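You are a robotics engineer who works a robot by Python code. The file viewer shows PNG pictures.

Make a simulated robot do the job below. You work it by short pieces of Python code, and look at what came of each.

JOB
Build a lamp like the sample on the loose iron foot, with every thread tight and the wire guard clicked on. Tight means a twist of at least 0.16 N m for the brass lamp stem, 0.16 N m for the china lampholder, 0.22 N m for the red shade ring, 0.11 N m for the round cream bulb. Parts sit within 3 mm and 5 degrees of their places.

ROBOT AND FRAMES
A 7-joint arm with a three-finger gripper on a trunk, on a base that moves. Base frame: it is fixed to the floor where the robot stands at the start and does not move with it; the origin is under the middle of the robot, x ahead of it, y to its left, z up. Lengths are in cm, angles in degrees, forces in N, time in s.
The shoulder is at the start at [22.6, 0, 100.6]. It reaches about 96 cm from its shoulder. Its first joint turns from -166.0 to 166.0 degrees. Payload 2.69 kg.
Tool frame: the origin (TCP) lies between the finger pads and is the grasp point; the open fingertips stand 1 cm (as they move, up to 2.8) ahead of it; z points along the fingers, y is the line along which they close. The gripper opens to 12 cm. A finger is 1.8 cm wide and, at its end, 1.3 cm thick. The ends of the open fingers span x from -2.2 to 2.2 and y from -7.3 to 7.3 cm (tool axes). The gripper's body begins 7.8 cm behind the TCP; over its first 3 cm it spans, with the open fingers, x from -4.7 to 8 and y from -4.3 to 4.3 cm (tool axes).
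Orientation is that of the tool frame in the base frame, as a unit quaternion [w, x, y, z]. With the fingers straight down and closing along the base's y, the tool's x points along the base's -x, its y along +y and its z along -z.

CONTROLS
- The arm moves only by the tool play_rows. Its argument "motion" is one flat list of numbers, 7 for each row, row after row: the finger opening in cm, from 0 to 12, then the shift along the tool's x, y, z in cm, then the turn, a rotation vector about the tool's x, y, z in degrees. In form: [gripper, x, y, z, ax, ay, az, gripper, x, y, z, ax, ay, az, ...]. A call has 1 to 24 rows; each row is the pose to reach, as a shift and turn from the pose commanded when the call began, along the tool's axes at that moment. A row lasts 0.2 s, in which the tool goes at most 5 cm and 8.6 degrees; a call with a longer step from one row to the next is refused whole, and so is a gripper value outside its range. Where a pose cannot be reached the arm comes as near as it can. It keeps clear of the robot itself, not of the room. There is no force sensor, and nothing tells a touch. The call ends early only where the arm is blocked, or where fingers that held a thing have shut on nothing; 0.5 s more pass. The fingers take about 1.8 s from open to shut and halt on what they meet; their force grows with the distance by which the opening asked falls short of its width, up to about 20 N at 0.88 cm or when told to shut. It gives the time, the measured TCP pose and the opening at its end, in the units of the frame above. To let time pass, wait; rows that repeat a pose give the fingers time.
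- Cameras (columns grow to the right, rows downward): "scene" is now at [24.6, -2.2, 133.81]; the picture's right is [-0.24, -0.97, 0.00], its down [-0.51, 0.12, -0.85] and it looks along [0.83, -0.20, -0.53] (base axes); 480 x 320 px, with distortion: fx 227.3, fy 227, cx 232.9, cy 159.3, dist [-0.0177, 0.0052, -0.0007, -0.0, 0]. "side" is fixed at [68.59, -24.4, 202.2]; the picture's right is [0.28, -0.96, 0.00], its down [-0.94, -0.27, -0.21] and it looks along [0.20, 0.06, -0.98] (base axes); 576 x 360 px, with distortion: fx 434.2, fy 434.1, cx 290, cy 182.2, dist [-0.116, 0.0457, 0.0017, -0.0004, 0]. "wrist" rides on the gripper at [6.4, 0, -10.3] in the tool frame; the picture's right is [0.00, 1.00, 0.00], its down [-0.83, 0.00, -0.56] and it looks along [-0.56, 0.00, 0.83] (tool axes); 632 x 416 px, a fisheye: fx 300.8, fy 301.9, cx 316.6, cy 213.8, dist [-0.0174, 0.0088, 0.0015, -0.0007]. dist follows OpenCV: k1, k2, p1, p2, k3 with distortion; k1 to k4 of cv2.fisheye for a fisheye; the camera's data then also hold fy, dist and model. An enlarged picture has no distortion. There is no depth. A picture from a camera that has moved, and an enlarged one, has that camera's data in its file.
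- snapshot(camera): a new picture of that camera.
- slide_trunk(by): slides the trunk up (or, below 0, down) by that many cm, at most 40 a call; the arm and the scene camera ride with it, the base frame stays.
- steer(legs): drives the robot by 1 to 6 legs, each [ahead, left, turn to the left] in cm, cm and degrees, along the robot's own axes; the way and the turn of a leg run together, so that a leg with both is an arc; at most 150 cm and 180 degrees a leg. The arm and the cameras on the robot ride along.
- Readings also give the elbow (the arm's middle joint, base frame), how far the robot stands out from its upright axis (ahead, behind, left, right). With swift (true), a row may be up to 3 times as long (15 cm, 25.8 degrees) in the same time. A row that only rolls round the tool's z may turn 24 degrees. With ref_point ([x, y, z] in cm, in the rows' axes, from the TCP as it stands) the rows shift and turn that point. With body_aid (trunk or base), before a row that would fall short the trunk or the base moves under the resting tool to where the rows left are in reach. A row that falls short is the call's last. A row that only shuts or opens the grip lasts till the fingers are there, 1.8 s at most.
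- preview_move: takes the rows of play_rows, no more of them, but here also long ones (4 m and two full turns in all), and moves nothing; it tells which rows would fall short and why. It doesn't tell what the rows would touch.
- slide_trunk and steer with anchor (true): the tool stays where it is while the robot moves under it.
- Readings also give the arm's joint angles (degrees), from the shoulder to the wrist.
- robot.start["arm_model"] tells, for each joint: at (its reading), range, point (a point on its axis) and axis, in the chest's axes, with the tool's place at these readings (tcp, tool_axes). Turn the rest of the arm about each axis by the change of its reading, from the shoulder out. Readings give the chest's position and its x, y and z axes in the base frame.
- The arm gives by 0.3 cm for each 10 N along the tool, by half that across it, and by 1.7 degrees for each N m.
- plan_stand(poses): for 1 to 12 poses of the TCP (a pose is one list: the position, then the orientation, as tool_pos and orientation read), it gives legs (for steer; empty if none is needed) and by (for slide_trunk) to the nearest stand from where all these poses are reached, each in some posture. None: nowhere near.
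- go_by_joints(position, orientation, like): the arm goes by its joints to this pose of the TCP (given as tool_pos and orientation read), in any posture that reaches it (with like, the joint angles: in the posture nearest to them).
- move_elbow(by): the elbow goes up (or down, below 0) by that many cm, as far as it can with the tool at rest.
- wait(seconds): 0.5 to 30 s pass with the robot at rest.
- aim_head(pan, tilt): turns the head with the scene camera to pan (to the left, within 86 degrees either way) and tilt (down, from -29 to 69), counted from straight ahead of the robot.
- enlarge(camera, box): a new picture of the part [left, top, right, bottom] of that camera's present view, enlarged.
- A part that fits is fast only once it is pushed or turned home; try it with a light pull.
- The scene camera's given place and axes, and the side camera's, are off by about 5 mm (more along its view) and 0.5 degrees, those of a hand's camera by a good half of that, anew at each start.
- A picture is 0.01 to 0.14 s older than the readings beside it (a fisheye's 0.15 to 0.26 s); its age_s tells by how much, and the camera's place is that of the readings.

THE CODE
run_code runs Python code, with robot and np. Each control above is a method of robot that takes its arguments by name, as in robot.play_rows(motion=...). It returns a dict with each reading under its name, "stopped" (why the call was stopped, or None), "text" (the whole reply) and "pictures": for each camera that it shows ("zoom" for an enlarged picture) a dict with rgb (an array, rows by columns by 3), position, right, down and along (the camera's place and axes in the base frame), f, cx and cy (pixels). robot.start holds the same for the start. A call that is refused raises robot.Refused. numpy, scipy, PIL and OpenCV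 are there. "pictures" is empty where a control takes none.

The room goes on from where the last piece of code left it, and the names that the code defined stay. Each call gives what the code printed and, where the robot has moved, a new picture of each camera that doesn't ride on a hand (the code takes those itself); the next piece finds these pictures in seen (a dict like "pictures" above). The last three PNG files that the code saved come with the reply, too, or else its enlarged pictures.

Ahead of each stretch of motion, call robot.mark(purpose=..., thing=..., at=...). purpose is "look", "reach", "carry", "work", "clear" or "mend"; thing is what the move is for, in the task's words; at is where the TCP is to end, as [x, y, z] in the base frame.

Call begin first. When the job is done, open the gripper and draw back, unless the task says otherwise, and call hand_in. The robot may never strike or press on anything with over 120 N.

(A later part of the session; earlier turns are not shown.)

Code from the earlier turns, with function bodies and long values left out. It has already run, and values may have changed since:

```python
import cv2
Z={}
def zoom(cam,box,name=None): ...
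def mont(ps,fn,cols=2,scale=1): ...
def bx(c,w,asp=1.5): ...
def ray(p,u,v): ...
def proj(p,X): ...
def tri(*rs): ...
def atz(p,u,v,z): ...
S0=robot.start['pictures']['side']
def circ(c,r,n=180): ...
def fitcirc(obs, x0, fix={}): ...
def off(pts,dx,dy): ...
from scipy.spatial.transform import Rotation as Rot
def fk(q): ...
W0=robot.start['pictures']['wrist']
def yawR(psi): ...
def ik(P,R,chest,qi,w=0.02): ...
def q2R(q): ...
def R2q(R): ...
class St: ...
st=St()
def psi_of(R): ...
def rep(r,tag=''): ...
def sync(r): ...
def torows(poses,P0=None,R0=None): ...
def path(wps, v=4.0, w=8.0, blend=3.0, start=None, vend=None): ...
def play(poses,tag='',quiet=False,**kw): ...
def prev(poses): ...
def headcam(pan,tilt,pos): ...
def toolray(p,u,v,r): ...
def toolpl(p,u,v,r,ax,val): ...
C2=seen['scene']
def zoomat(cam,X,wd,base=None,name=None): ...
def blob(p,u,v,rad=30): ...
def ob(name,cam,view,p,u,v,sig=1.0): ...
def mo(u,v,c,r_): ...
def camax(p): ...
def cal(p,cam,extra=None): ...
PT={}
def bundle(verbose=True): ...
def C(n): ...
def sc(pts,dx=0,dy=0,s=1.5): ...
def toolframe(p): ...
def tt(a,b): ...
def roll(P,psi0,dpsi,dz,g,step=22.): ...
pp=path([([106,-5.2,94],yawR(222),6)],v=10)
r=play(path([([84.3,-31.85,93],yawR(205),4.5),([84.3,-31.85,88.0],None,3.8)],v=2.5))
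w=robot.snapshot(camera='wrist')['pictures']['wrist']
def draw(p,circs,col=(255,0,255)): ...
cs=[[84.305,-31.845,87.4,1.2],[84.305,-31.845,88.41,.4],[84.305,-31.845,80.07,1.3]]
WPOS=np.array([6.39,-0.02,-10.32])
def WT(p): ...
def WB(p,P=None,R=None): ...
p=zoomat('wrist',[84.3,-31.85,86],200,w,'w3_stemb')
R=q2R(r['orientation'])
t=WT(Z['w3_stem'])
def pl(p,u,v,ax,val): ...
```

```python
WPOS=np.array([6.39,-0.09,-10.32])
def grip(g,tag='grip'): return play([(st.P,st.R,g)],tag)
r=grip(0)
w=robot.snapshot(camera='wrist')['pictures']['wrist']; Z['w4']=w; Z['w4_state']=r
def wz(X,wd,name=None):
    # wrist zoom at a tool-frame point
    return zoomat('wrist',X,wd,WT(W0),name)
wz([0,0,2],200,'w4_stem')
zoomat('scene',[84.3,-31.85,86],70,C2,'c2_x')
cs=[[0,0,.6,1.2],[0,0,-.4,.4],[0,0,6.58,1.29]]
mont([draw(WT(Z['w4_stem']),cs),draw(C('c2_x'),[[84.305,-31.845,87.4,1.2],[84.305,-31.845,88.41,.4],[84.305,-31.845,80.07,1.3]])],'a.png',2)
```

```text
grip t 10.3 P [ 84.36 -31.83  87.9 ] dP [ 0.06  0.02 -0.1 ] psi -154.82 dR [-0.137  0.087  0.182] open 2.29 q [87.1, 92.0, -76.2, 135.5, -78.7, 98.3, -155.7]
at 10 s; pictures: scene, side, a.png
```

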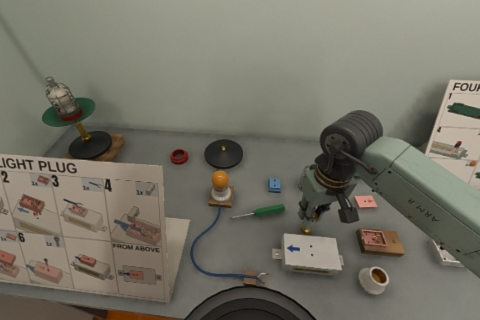

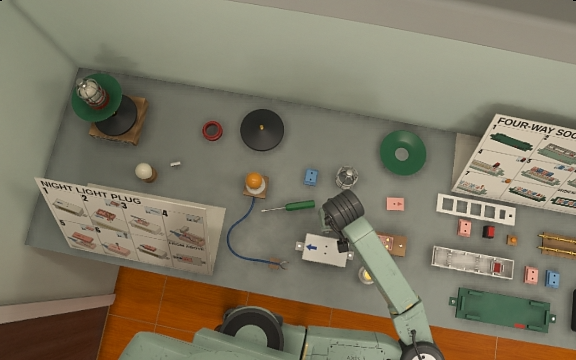

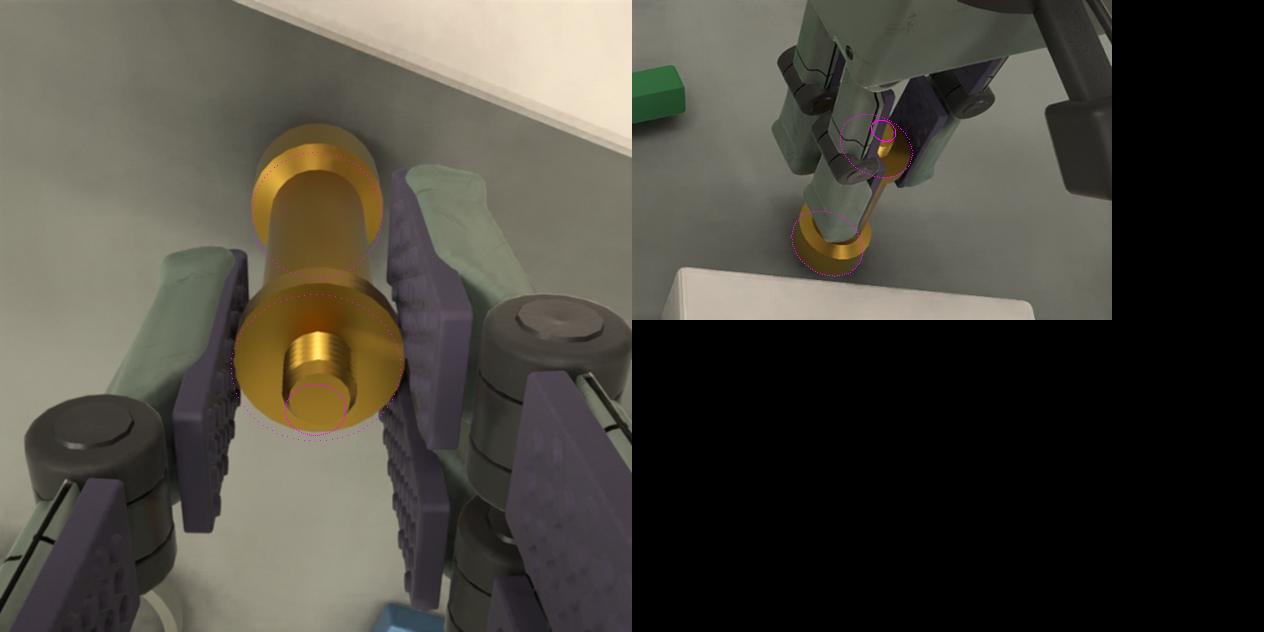

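```python
F=np.array([106.06,-5.16])
robot.mark(purpose='carry',thing='brass lamp stem',at=[106.06,-5.16,91.9])
pp=path([([84.5,-31.5,92.5],None,0,2.0),([88,-27.3,95],None,0,3.0),([104.5,-7,95],yawR(222),0,3.5),([*F,93.3],None,0,1.5)])
r=play(pp+pp[-1:])
def S(n,X,wd): 
    zoomat('scene',X,wd,C2,n); return SC(Z[n])
def SC(p): # scene picture with the calibrated, noise-free pose
    c=C('c2_foot'); return dict(p,position=c['position'],right=c['right'],down=c['down'],along=c['along'])
w=robot.snapshot(camera='wrist')['pictures']['wrist']; Z['w5']=w; Z['w5_state']=r
wz([0,0,2],200,'w5_stem'); wz([0,0,10],240,'w5_foot')
s=S('c5',[*F,85],45)
mont([draw(WT(Z['w5_stem']),cs),draw(WB(Z['w5_foot']),[[*F,81.6,6.43]]),draw(s,[[*F,84.04,.4],[*F,85.4,1.29]]),w],'a.png',2)
```

```text
t 11.5 P [ 86.7 -29.1  93.9] dP [-19.36 -23.94   0.6 ] psi -154.71 dR [ -0.446   0.198 -16.706] open 0.0 q [79.8, 97.7, -69.2, 129.8, -70.5, 101.0, -151.9] STOP stopped in row 5: the held thing left the tool; the commanded pose is now the measured one
time_s: 11.5
tool_pos: [86.7, -29.1, 93.9]
orientation: [-0.003, -0.219, 0.976, -0.003]
opening: 0.0
joint angles: [79.8, 97.7, -69.2, 129.8, -70.5, 101.0, -151.9]
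elbow: [63.07, -55.24, 109.56]
joints allow a turn about the tool's z of: [100.0, -20.0]
trunk travel left (down, up): [-61.3, 0.1]
robot x, y, heading: [31.14, -21.16, 0.1]
stands out: [60.9, 30.6, 30.6, 41.2]
chest position: [43.52, -20.86, 103.55]
chest axes: [[1.0, 0.0015, -0.0002], [-0.0015, 1.0, -0.0003], [0.0002, 0.0003, 1.0]]
head pan, tilt: [12.1, 47.0]
stopped in row 5: the held thing left the tool; the commanded pose is now the measured one
Traceback (most recent call last):
  File "code20", line 5, in <module>
    r=play(pp+pp[-1:])
  File "code7", line 56, in play
    print(r['text']); raise RuntimeError('stopped')
                      ^^^^^^^^^^^^^^^^^^^^^^^^^^^^^
RuntimeError: stopped
at 11 s; pictures: scene, side
```

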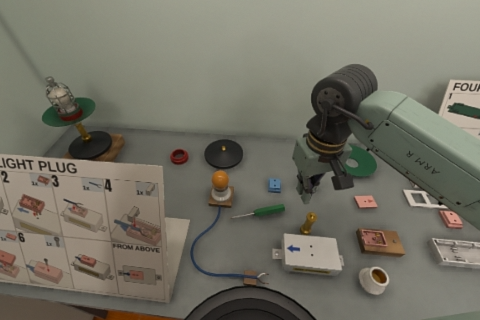

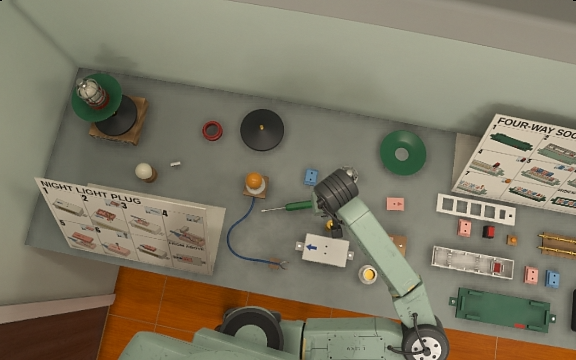

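```python
r=st.last; sync(r); st.g=0
print([ (p[0].round(2).tolist(),p[2]) for p in pp[:6]])
def SC(p): # scene picture with the calibrated, noise-free pose
    c=C('c2_foot'); return dict(p,position=c['position'],right=c['right'],down=c['down'],along=c['along'])
def S(n,X,wd): 
    zoomat('scene',X,wd,C2,n); return SC(Z[n])
w=robot.snapshot(camera='wrist')['pictures']['wrist']; Z['w5']=w; Z['w5_state']=r
cs2=[[84.305,-31.845,87.4,1.2],[84.305,-31.845,88.41,.4],[84.305,-31.845,80.07,1.3]]
zoomat('wrist',[84.3,-31.85,86],140,w,'w5_stem')
s=S('c5',[84.3,-31.85,85],50); s2=S('c5b',[86,-30,91],90)
mont([draw(WB(Z['w5_stem']),cs2),w,draw(s,cs2),s2],'a.png',2)
```

```text
[([84.34, -31.77, 88.97], 0.0), ([84.43, -31.62, 90.92], 0.0), ([85.06, -30.84, 92.63], 0.0), ([86.54, -29.05, 93.96], 0.0), ([88.39, -26.82, 94.8], 0.0), ([90.47, -24.26, 95.0], 0.0)]
at 11 s; pictures: a.png
```

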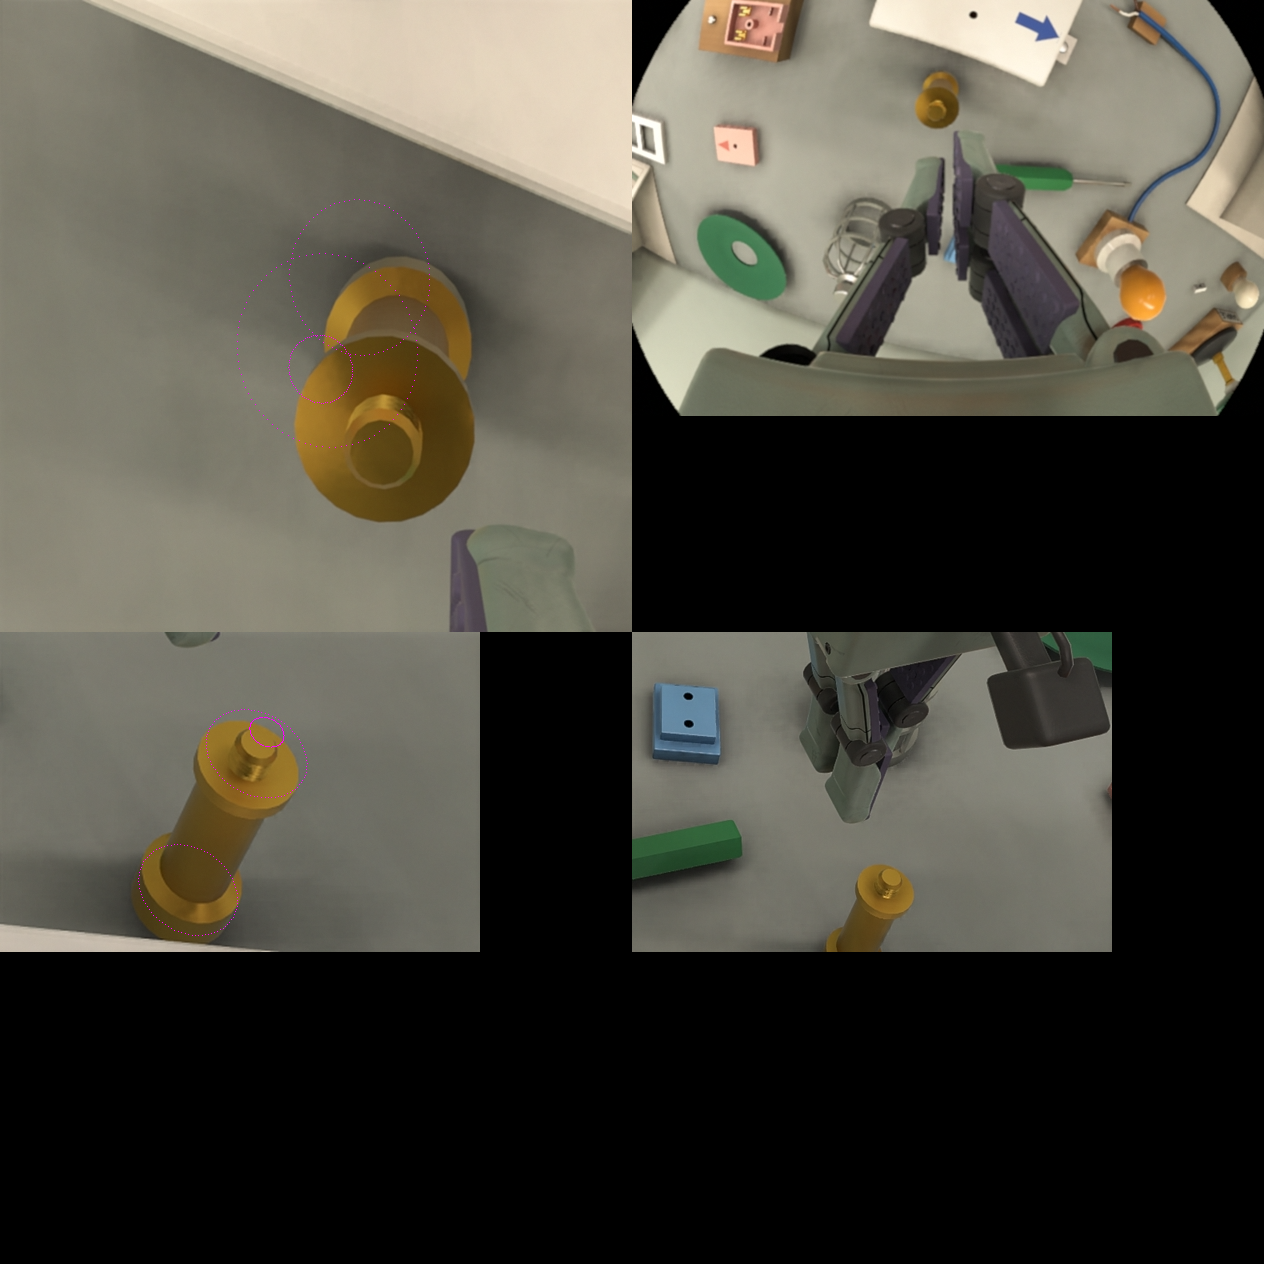

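```python
print(proj(s2,np.array([PT['blueA'],PT['blueB']])), blob(s2,688-632,723-632,10),blob(s2,688-632,696-632,10))
t=WT(Z['w4_stem'])
for n,uv,xv in [('s tip+',(246,252),.88),('s tip-',(250,350),-.88),('s root+',(197,418),.88),('s root-',(210,532),-.88),('d tip+',(393,172),2.18),('d tip-',(387,275),.42),('d root+',(445,312),2.18),('d root-',(428,448),.42),('d2 root-',(414,608),-2.18)]: print(n,pl(t,*uv,0,xv))
r=robot.wait(seconds=0.5); rep(r)
w=robot.snapshot(camera='wrist')['pictures']['wrist']; Z['w5']=w; Z['w5_state']=r
zoomat('wrist',[84.3,-31.85,86],140,w,'w5_stem')
s=S('c5',[84.3,-31.85,85],50); s2=S('c5b',[86,-30,91],90)
print(proj(s2,np.array([PT['blueA'],PT['blueB']])), blob(s2,688-632,723-632,10),blob(s2,688-632,696-632,10))
zoomat('side',[84.3,-31.85,86],60,S0,'s_x')
wz([0,0,1],200,'w5_f')
mont([draw(WB(Z['w5_stem'],np.array(r['tool_pos'])),cs2),Z['w5_f'],draw(s,cs2),draw(C('s_x'),cs2)],'a.png',2)
```

```text
[[55.892 91.21 ]
 [55.452 63.78 ]] (np.float64(56.41269841269841), np.float64(91.25396825396825)) (np.float64(55.824561403508774), np.float64(63.98245614035088))
s tip+ [ 0.88  -1.101  2.751]
s tip- [-0.88  -1.098  2.764]
s root+ [ 0.88  -1.326 -1.929]
s root- [-0.88  -1.294 -1.84 ]
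d tip+ [2.18  1.122 2.711]
d tip- [0.42  1.143 2.951]
d root+ [ 2.18   1.349 -1.835]
d root- [ 0.42   1.311 -1.827]
d2 root- [-2.18   1.33  -1.837]
 t 12.0 P [ 86.66 -29.13  93.93] dP [-0.04 -0.03  0.03] psi -154.93 dR [ 0.298 -0.286 -0.223] open 0.0 q [79.9, 97.6, -69.1, 129.9, -70.5, 100.9, -151.9] 
[[55.892 91.21 ]
 [55.452 63.78 ]] (np.float64(55.73770491803279), np.float64(91.19672131147541)) (np.float64(55.31147540983606), np.float64(63.68852459016394))
at 12 s; pictures: scene, side, a.png
```

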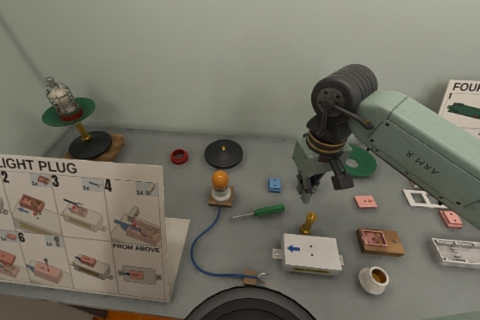

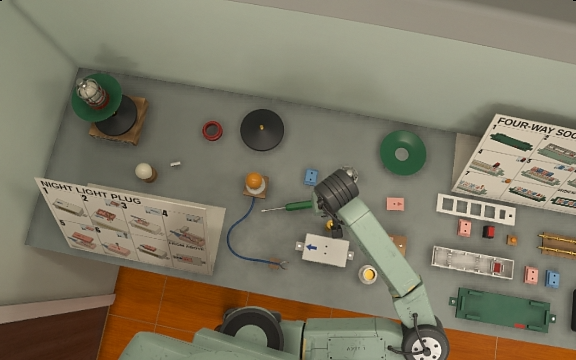

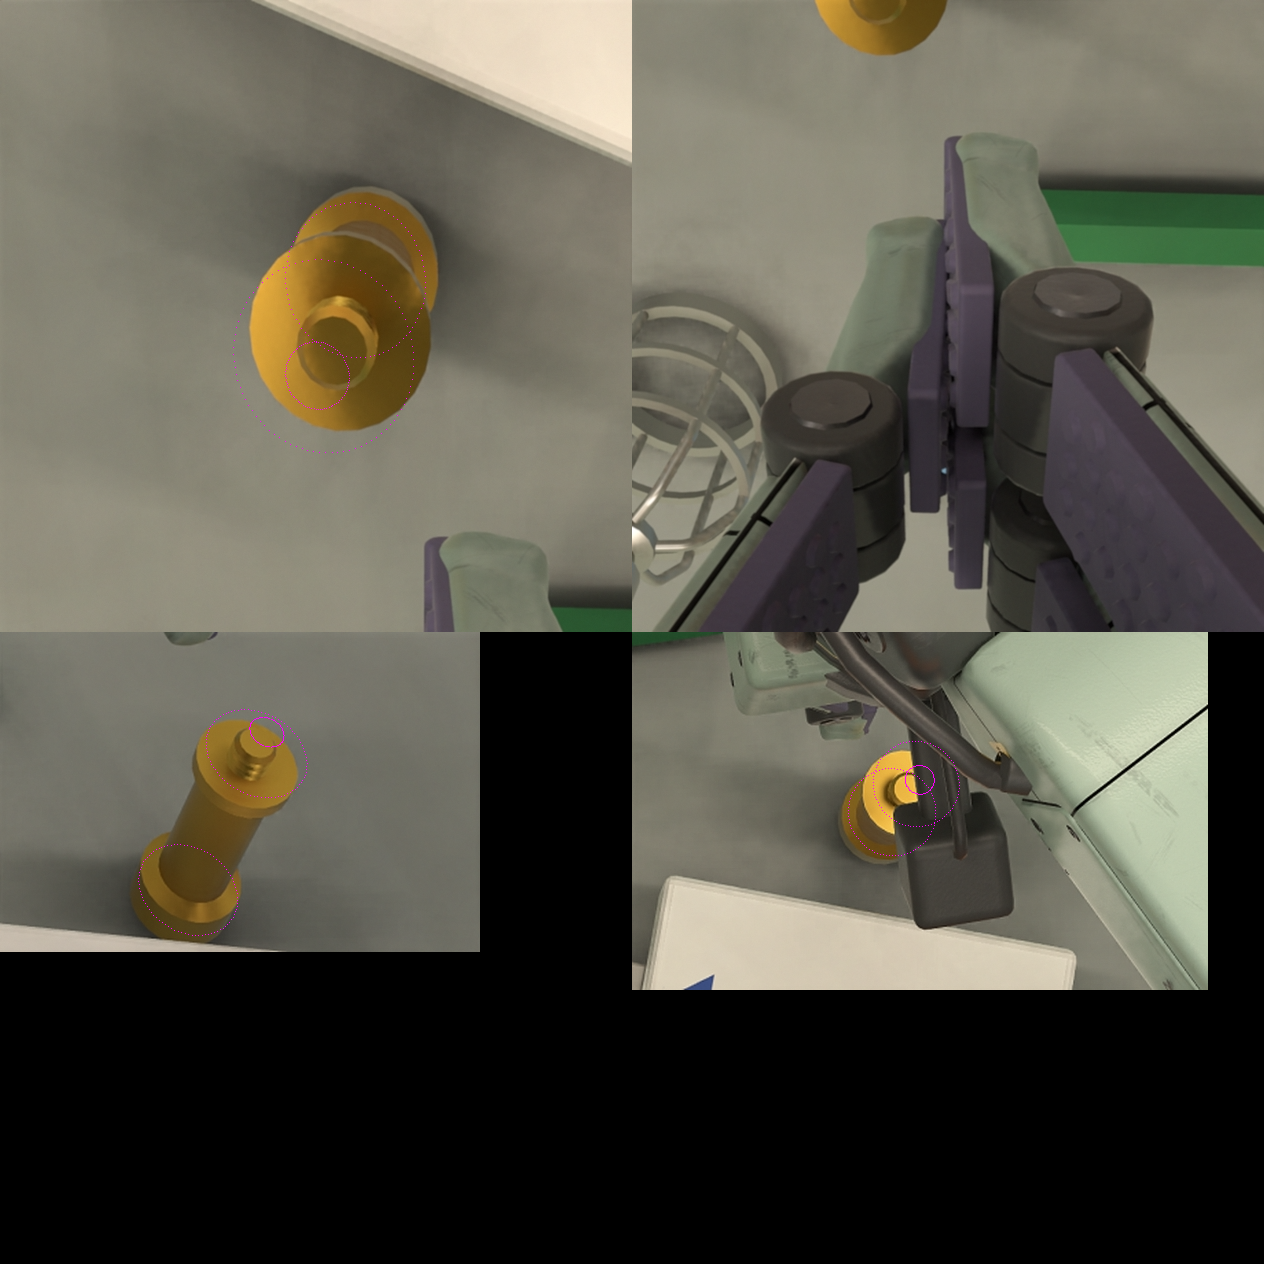

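```python
X,e=tri(ray(s,257,742-632),ray(WB(Z['w5_stem'],np.array([86.68,-29.115,93.92])),335,350),ray(C('s_x'),908-632,788-632)); print(X,e)
X=atz(s,257,742-632,88.41); print(X)
ST=X[:2]+np.array([-0.09,-0.04])
robot.mark(purpose='mend',thing='brass lamp stem',at=[float(ST[0]),float(ST[1]),87.6])
r=play(path([([*ST,93],yawR(205),4.0,1.5),([*ST,87.6],None,4.0,2.0)]))
r=grip(1.25)
wz([0,0,2],200,'w6_a')
robot.mark(purpose='carry',thing='brass lamp stem',at=[106.06,-5.16,91.5])
r=play([(st.P+[0,0,dz],st.R,1.25) for dz in (0.1,0.35,0.7,1.0,1.2)])
wz([0,0,2],200,'w6_b')
s=S('c6',[*ST,85],60)
cs=[[0,0,.2,1.2],[0,0,-.8,.4],[0,0,6.18,1.29]]
mont([draw(WT(Z['w6_a']),cs),draw(WT(Z['w6_b']),cs),draw(s,[[*X[:2],80.07,1.3]])],'a.png',2)
```

```text
[ 83.99 -31.66  88.33] [0.04, 0.09, 0.05]
[ 83.972 -31.613  88.41 ]
 t 13.7 P [ 83.87 -31.6   87.6 ] dP [-0.012  0.053  0.   ] psi -154.93 dR [-0.112 -0.025  0.07 ] open 4.02 q [87.6, 91.0, -76.3, 136.8, -79.2, 98.7, -155.0] 
grip t 14.7 P [ 83.87 -31.59  87.6 ] dP [-0.012  0.063  0.   ] psi -154.93 dR [-0.112 -0.025  0.07 ] open 2.19 q [87.6, 91.0, -76.3, 136.8, -79.2, 98.7, -155.0] 
 t 16.0 P [ 83.89 -31.63  88.91] dP [0.008 0.023 0.11 ] psi -154.93 dR [-0.112 -0.025  0.07 ] open 2.19 q [87.5, 91.9, -74.2, 136.3, -77.2, 99.5, -155.0]
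at 16 s; pictures: scene, side, a.png
```

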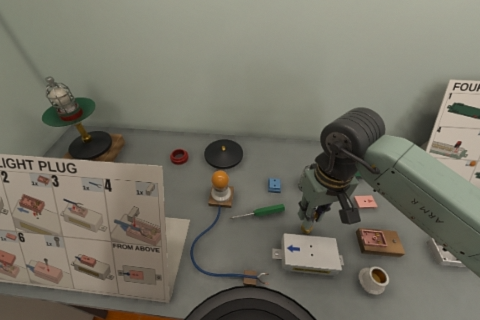

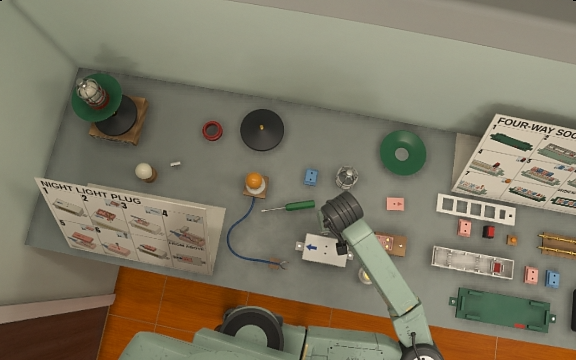

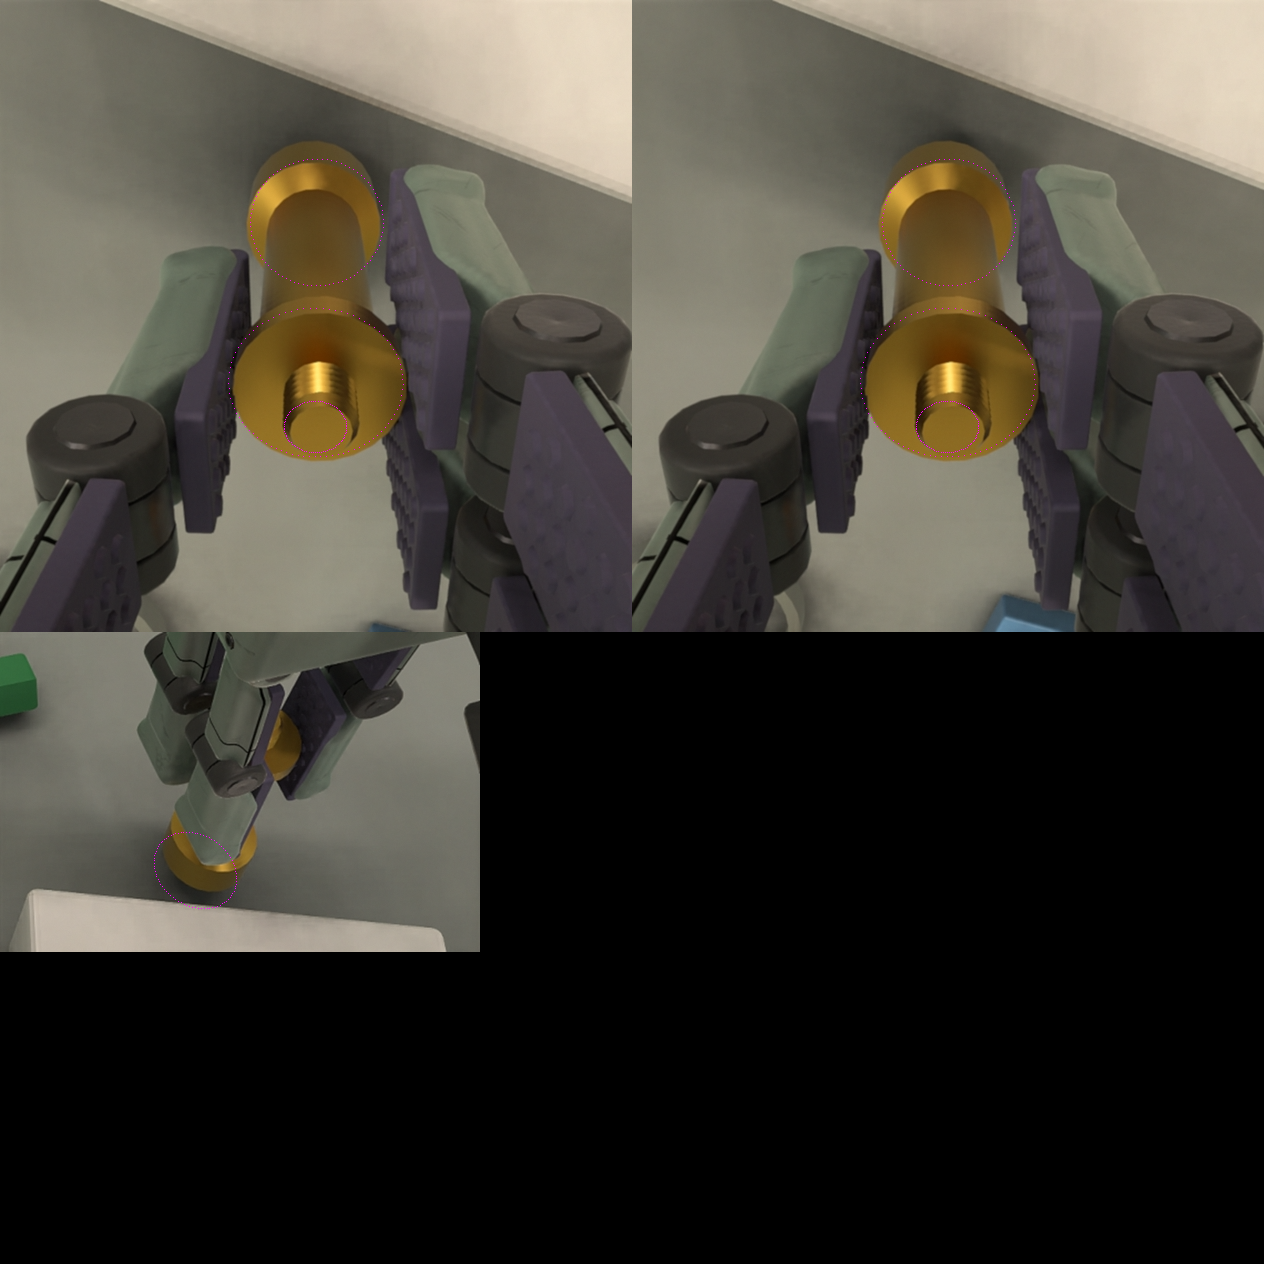

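```python
pp=path([([84.6,-30.8,91.5],None,None,1.2),([88,-27,93.6],None,None,2.0),([104.5,-7,93.6],yawR(222),None,2.8),([*F,92.8],None,None,1.2)])
r=play(pp+pp[-1:])
w=robot.snapshot(camera='wrist')['pictures']['wrist']; Z['w7']=w; Z['w7_state']=r
wz([0,0,2],200,'w7_stem'); wz([0,0,10],240,'w7_foot')
s=S('c7',[*F,85],45)
mont([draw(WT(Z['w7_stem']),cs),draw(WB(Z['w7_foot']),[[*F,81.6,6.43]]),draw(s,[[*F,84.04,.4],[*F,85.27,1.29]]),w],'a.png',2)
```

```text
t 20.0 P [106.2   -5.26  92.84] dP [ 0.14 -0.1   0.04] psi -138.16 dR [-0.132 -0.296 -0.164] open 2.19 q [29.0, 100.9, -82.2, 89.1, -79.3, 97.7, -160.1]
at 20 s; pictures: scene, side, a.png
```

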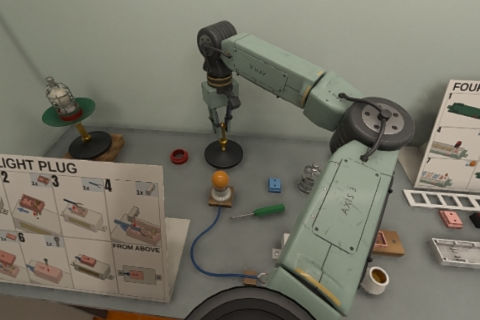

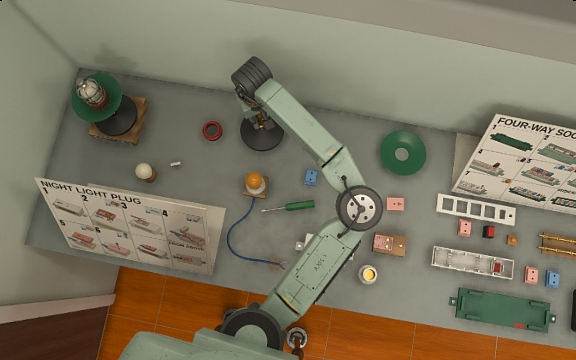

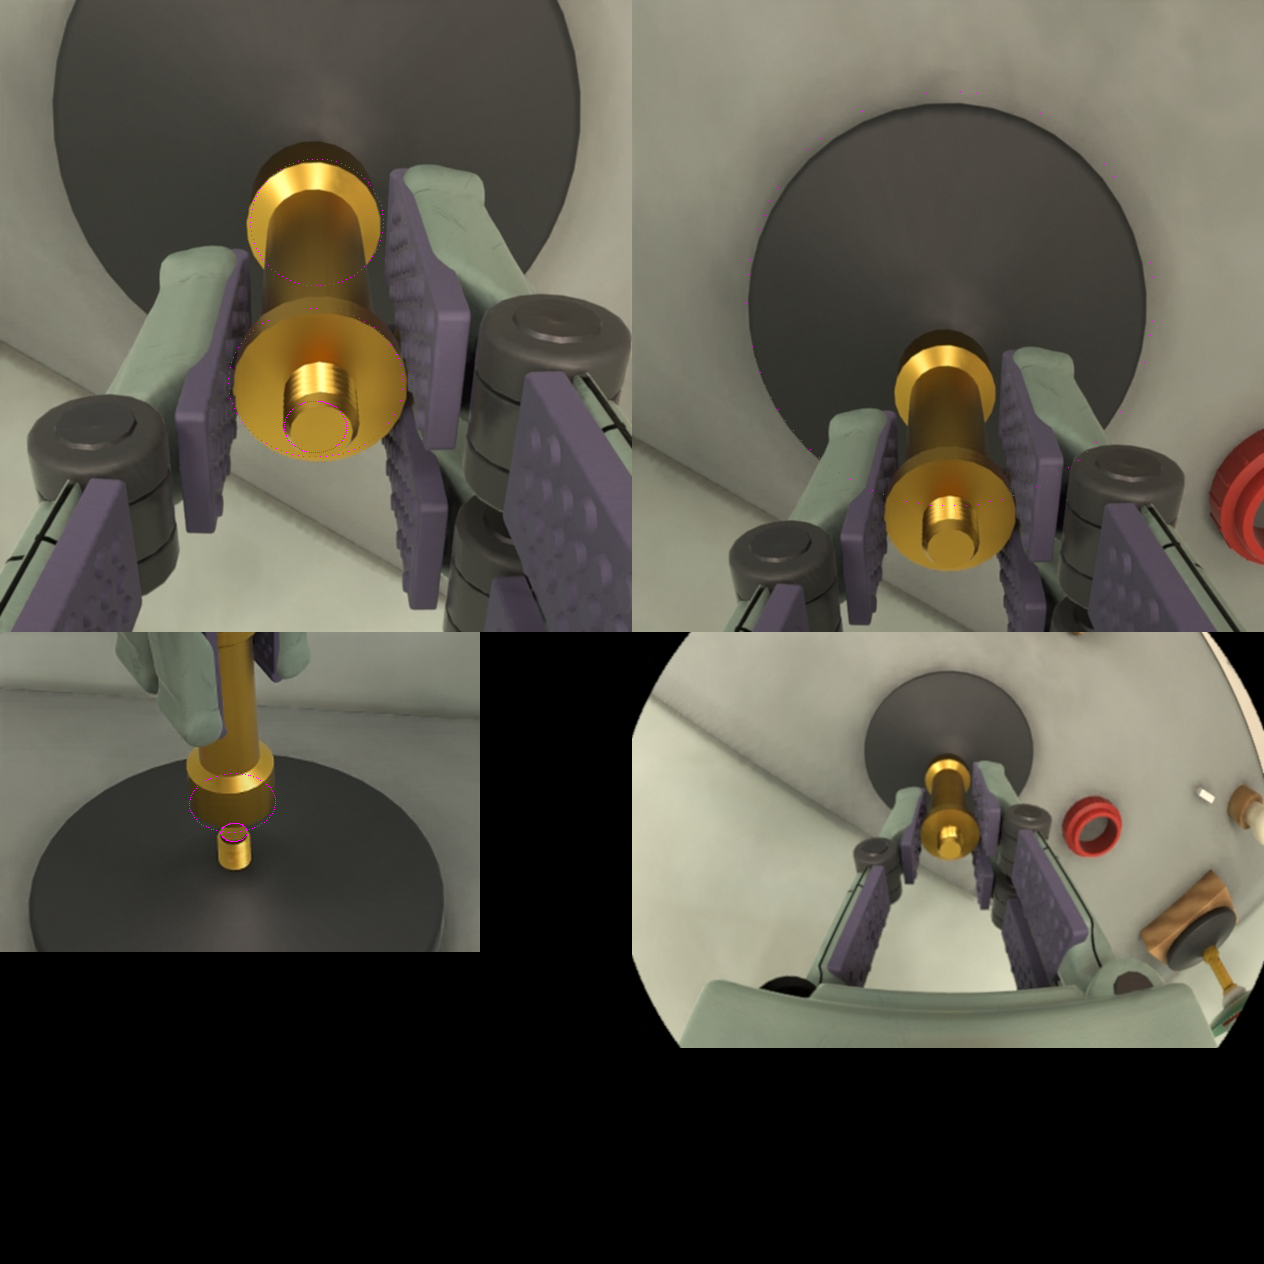

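```python
from scipy.ndimage import map_coordinates, gaussian_filter
def edges(p,c,arcs=[(0,360)],rng=10,n=60,minmag=3):
    im=gaussian_filter(p['rgb'].astype(float),(0.8,0.8,0)); H,W=im.shape[:2]; out=[]
    for a,b in arcs:
        t=np.radians(np.linspace(a,b,max(3,int(n*(b-a)/360))))
        f=lambda t:proj(p,np.stack([c[0]+c[3]*np.cos(t),c[1]+c[3]*np.sin(t),np.full(len(t),c[2])],1))
        U=f(t);Tn=f(t+.01)-U;Tn/=np.linalg.norm(Tn,axis=1)[:,None]
        for u,tn in zip(U,Tn):
            nn=np.array([tn[1],-tn[0]]); s=np.arange(-rng,rng+.01,.25); L=u+s[:,None]*nn
            if L.min()<1 or L[:,0].max()>W-2 or L[:,1].max()>H-2: continue
            v=np.stack([map_coordinates(im[...,k],[L[:,1],L[:,0]],order=1) for k in range(3)],1)
            g=np.linalg.norm(v[4:]-v[:-4],axis=1); k=g.argmax()
            if g[k]>minmag and 0<k<len(g)-1: out.append(tuple(L[k+2]))
    return out
def draw(p,circs,col=(255,0,255),pts=[]):
    im=p['rgb'].copy()
    for c in circs:
        P=c if np.ndim(c)==2 else circ(c[:3],c[3],72)
        for u,v in proj(p,P):
            if 1<=u<im.shape[1]-2 and 1<=v<im.shape[0]-2: im[int(v):int(v)+2,int(u):int(u)+2]=col
    for u,v in pts: im[int(v):int(v)+2,int(u):int(u)+2]=(0,255,255)
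    return im
t=WT(Z['w7_foot']); e=edges(t,[0,0,11.2,6.43],[(-120,120)],12)
print('foot free',fitcirc([(t,e)],[0,0,11.2,6.43],{3:6.43}))
print('foot z',fitcirc([(t,e)],[0,0,11.2,6.43],{2:11.3}))
tb=WB(Z['w7_foot'])
print('foot base',fitcirc([(tb,e)],[*F,81.5,6.43],{2:81.5}),fitcirc([(tb,e)],[*F,81.5,6.43],{3:6.4}))
t2=WT(Z['w7_stem']); e2=edges(t2,[0,0,6.18,1.29],[(-115,115)],6)
print('stem base',fitcirc([(t2,e2)],[0,0,6.18,1.29],{2:6.18}),fitcirc([(WB(Z['w7_stem']),e2)],[*F,86.62,1.29],{2:86.62}))
e3=edges(t2,[0,0,.2,1.2],[(-60,60),(120,240)],7)
print('collar',fitcirc([(t2,e3)],[0,0,.2,1.2],{2:.2}))
e4=edges(s,[*F,85.4,1.29],[(130,260)],5);print('scene bottom',fitcirc([(s,e4)],[*F,85.3,1.29],{2:85.3,3:1.29}))
print('stud now',atz(s,234,832-632,84.04))
zoomat('wrist',[101.7,8.9,81],100,w,'w7_ring')
mont([draw(t,[],pts=e),draw(t2,[],pts=e2+e3),draw(s,[],pts=e4),draw(WB(Z['w7_ring']),[[101.7,8.9,82.22,2.4]])],'a.png',2)
```

```text
foot free (array([-0.237, -0.028, 11.574,  6.43 ]), 0.008453154048559943)
foot z (array([-0.153, -0.028, 11.3  ,  6.349]), 0.00834613696413053)
foot base (array([106.258,  -5.109,  81.5  ,   6.35 ]), 0.008718808773717949) (array([106.297,  -5.075,  81.331,   6.4  ]), 0.00878811856466273)
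stem base (array([-0.077, -0.063,  6.18 ,  1.301]), 0.005135086039131538) (array([106.191,  -5.17 ,  86.62 ,   1.301]), 0.005671208999832272)
collar (array([-0.07 ,  0.049,  0.2  ,  1.205]), 0.028470064186095954)
scene bottom (array([106.222,  -5.111,  85.3  ,   1.29 ]), 0.035912030756493844)
stud now [106.055  -5.174  84.04 ]
at 20 s; pictures: a.png
```

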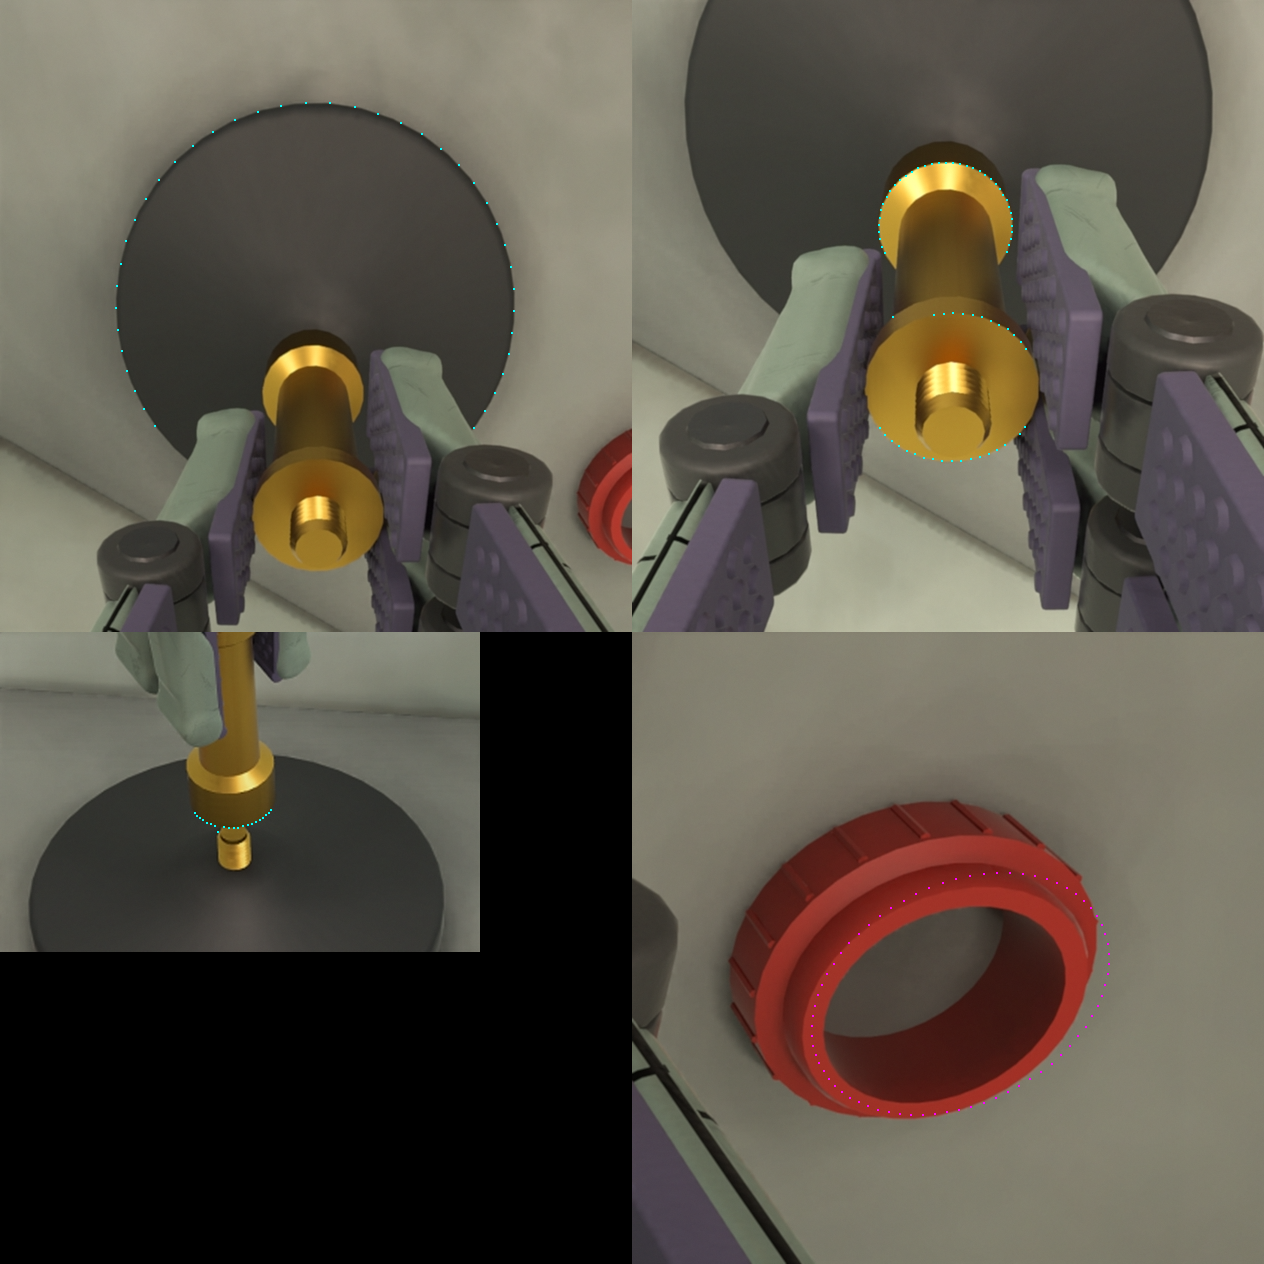

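```python
st.R=Rot.from_rotvec(np.radians([-.1,-.25,0])).as_matrix()@st.R
A=np.array([106.19,-5.13])
r=play([(np.array([*A,z]),yawR(222),1.25) for z in (92.3,91.8,91.45,91.2,91.05,91.05)])
def stemz(s,z0):
    e=edges(s,[*F,z0+1.36,1.29],[(135,255)],7); c=fitcirc([(s,e)],[*F,z0+1.36,1.29],{0:F[0],3:1.29}); return c[0]-[0,0,1.36,0],c[1],e
s=S('c8',[*F,85],40); wz([0,0,2],200,'w8_stem')
c,_,e=stemz(s,83.7); print(c,_)
mont([draw(WT(Z['w8_stem']),cs),cv2.resize(draw(s,[[*F,82.9,.5],[*F,81.6,6.43]],pts=e),None,fx=1.9,fy=1.9)],'a.png',2)
```

```text
t 21.2 P [106.06  -5.03  91.46] dP [-0.13  0.1   0.41] psi -138.31 dR [ 0.428  0.164 -0.311] open 2.19 q [29.0, 99.7, -83.1, 89.1, -80.0, 96.7, -160.3] 
[106.06   -5.226  83.665   1.29 ] 8.470360270039155e-08
at 21 s; pictures: scene, side, a.png
```

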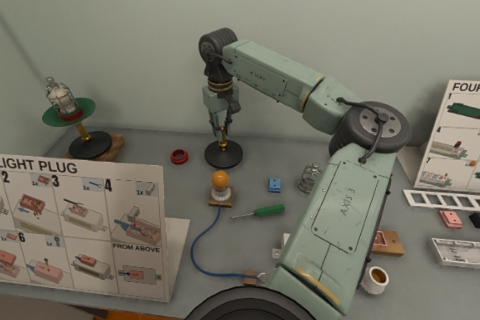

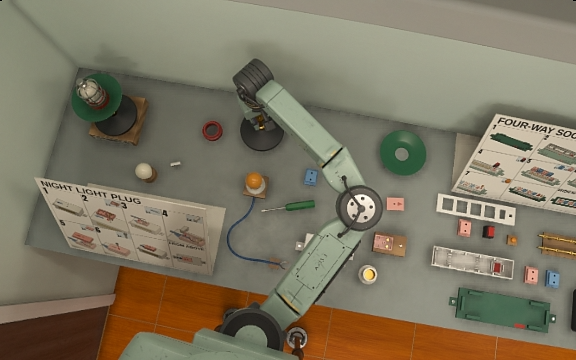

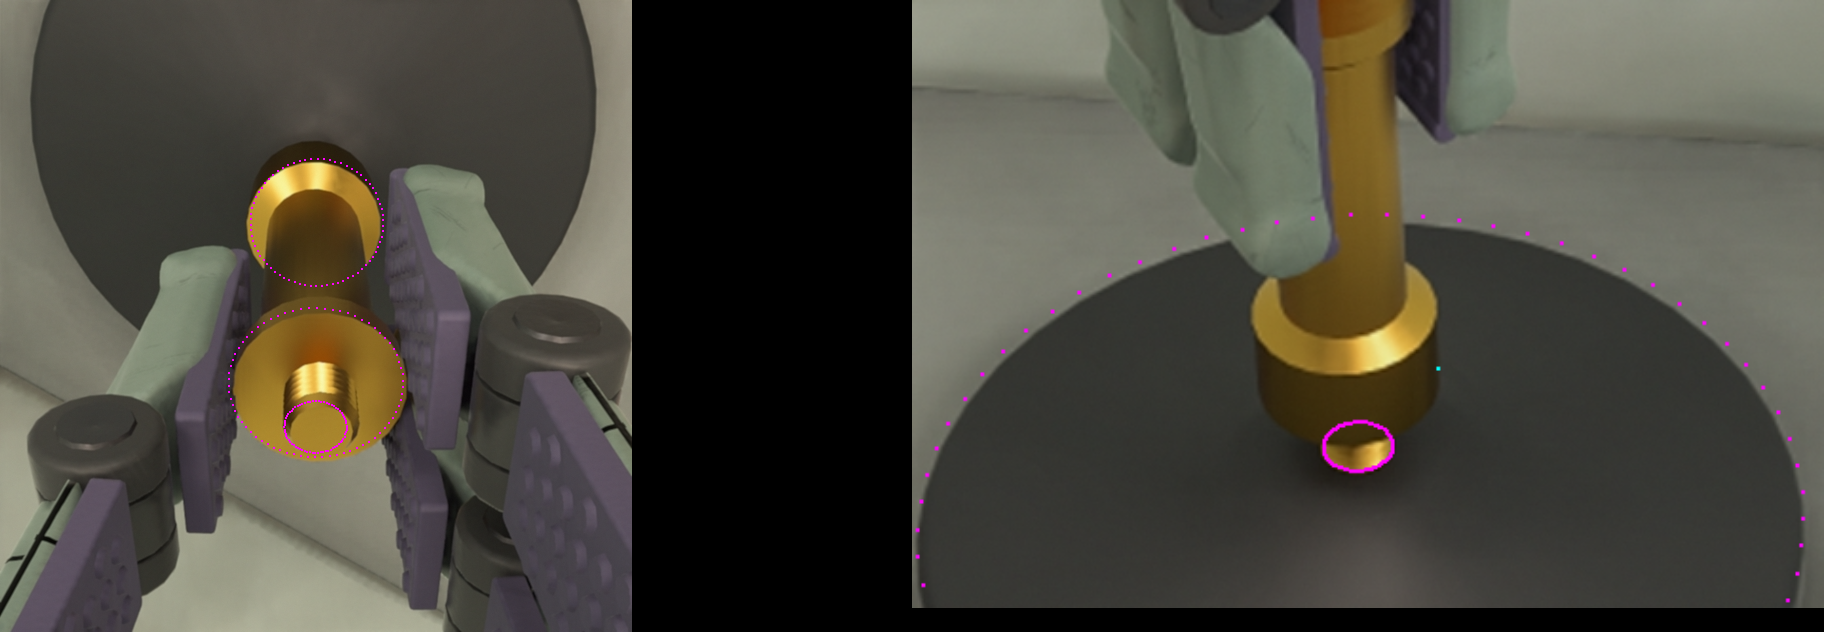

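```python
c,_,e=stemz(s,84.1); print(c,_,len(e))
e5=edges(s,[106.06,-5.1,84.1,1.29],[(135,255)],6,minmag=1); print(fitcirc([(s,e5)],[*F,84.1,1.29],{0:F[0],3:1.29}))
wz([0,0,10],240,'w8_foot')
t=WT(Z['w8_foot']); e1=edges(t,[0,0,9.95,6.35],[(-115,115)],12)
P=np.array([106.12,-5.08,91.45])
tb=WB(Z['w8_foot'],P)
print('foot',fitcirc([(tb,e1)],[*F,81.5,6.43],{2:81.5}),fitcirc([(tb,e1)],[*F,81.5,6.43],{3:6.4}))
print('stem base',fitcirc([(WB(Z['w8_stem'],P),e2)],[*F,86.62,1.29],{2:91.45-6.18}))
s3=S('c8b',[*F,82],60); e6=edges(s3,[*F,81.5,6.4],[(-90,-10),(40,110)],6); print('foot scene',fitcirc([(s3,e6)],[*F,81.5,6.4],{2:81.5}))
s4=C('c2_foot'); e6=edges(s4,[*F,81.5,6.4],[(-90,-10),(40,110)],6); print('foot scene before',fitcirc([(s4,e6)],[*F,81.5,6.4],{2:81.5}))
zoomat('side',[*F,84],50,S0,'s_x')
mont([draw(C('s_x'),[[*F,84.05,1.29],[*F,85.4,1.29]]),draw(s,[[*F,84.05,1.29]],pts=e+e5)],'a.png',2,1.5)
```

```text
[106.06   -5.05   84.164   1.29 ] 0.0053902832804639976 20
(array([106.06 ,  -5.059,  84.144,   1.29 ]), 0.011326019401098777)
foot (array([105.983,  -5.218,  81.5  ,   6.368]), 0.006139236691435427) (array([106.007,  -5.197,  81.398,   6.4  ]), 0.006170321657742365)
stem base (array([106.201,  -5.03 ,  85.27 ,   1.301]), 0.004621487765906448)
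foot scene (array([105.976,  -5.161,  81.5  ,   6.425]), 0.010793509960302945)
foot scene before (array([106.008,  -5.159,  81.5  ,   6.437]), 0.013386657432972114)
at 21 s; pictures: a.png
```

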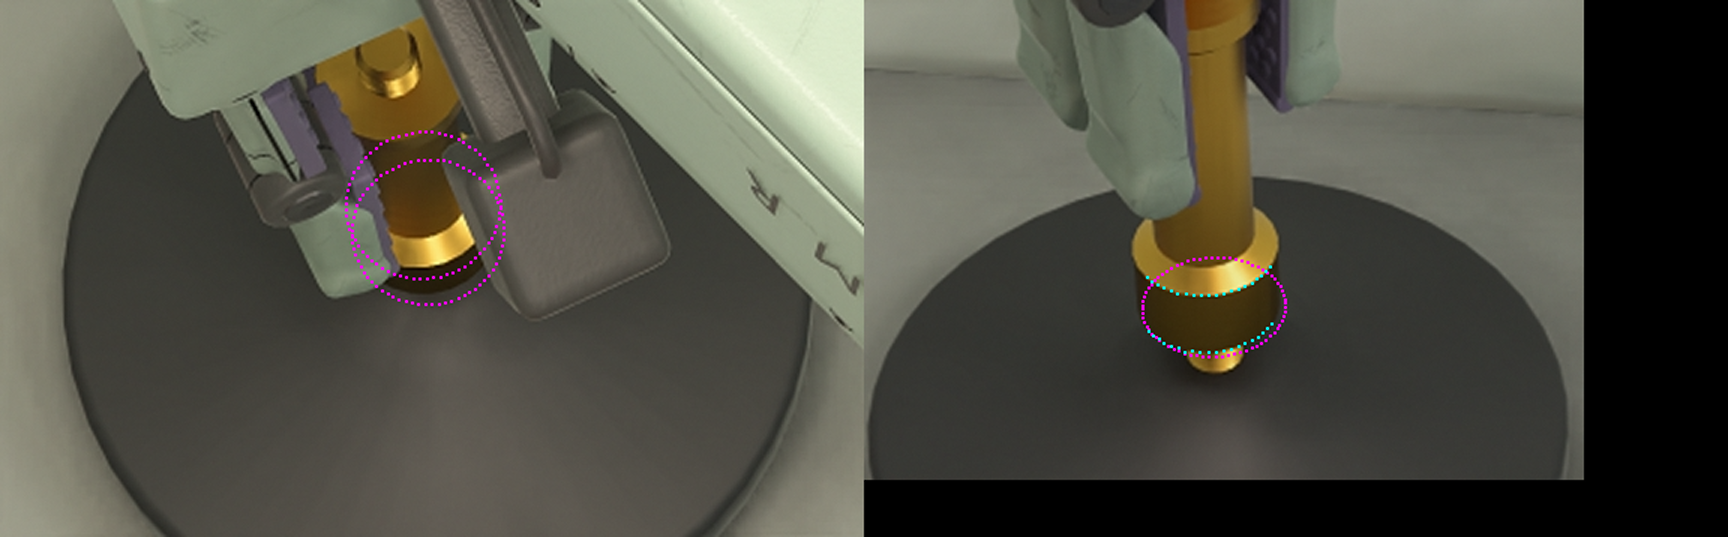

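```python
A2=A-[0.2,0.16]
r=play([(np.array([*A,91.6]),yawR(222),1.25),(np.array([*A2,91.6]),yawR(222),1.25),(np.array([*A2,91.6]),yawR(222),1.25),(np.array([*A2,91.6]),yawR(222),1.25)])
def footoff(zt,name):
    wz([0,0,zt],250,name); t=WT(Z[name]); e=edges(t,[0,0,zt,6.37],[(-115,115)],14)
    return fitcirc([(t,e)],[0,0,zt,6.37],{3:6.38})
print('foot in tool',footoff(10.1,'w9_foot'))
s=S('c9',[*F,85],40); wz([0,0,2],200,'w9_stem')
t2=WT(Z['w9_stem']); e2=edges(t2,[-.07,-.06,6.18,1.3],[(-115,115)],6); print('stem base in tool',fitcirc([(t2,e2)],[0,0,6.18,1.29],{2:6.18}))
c,_,e=stemz(s,84.2); print(c,_,len(e))
zoomat('side',[*F,84],50,S0,'s_x')
mont([draw(C('s_x'),[[*F,84.2,1.29],[*F,85.56,1.29]]),draw(s,[[*F,84.2,1.29]],pts=e)],'a.png',2,1.5)
```

```text
t 22.1 P [105.98  -5.37  91.57] dP [-0.01 -0.08 -0.03] psi -138.31 dR [ 0.494  0.312 -0.311] open 2.19 q [29.4, 99.8, -82.9, 89.6, -79.7, 96.9, -160.2] 
foot in tool (array([-0.06 , -0.159, 10.152,  6.38 ]), 0.00863366608190938)
stem base in tool (array([-0.069, -0.061,  6.18 ,  1.3  ]), 0.005144899532876157)
[106.06   -5.164  84.111   1.29 ] 0.005265503757993781 20
at 22 s; pictures: scene, side, a.png
```

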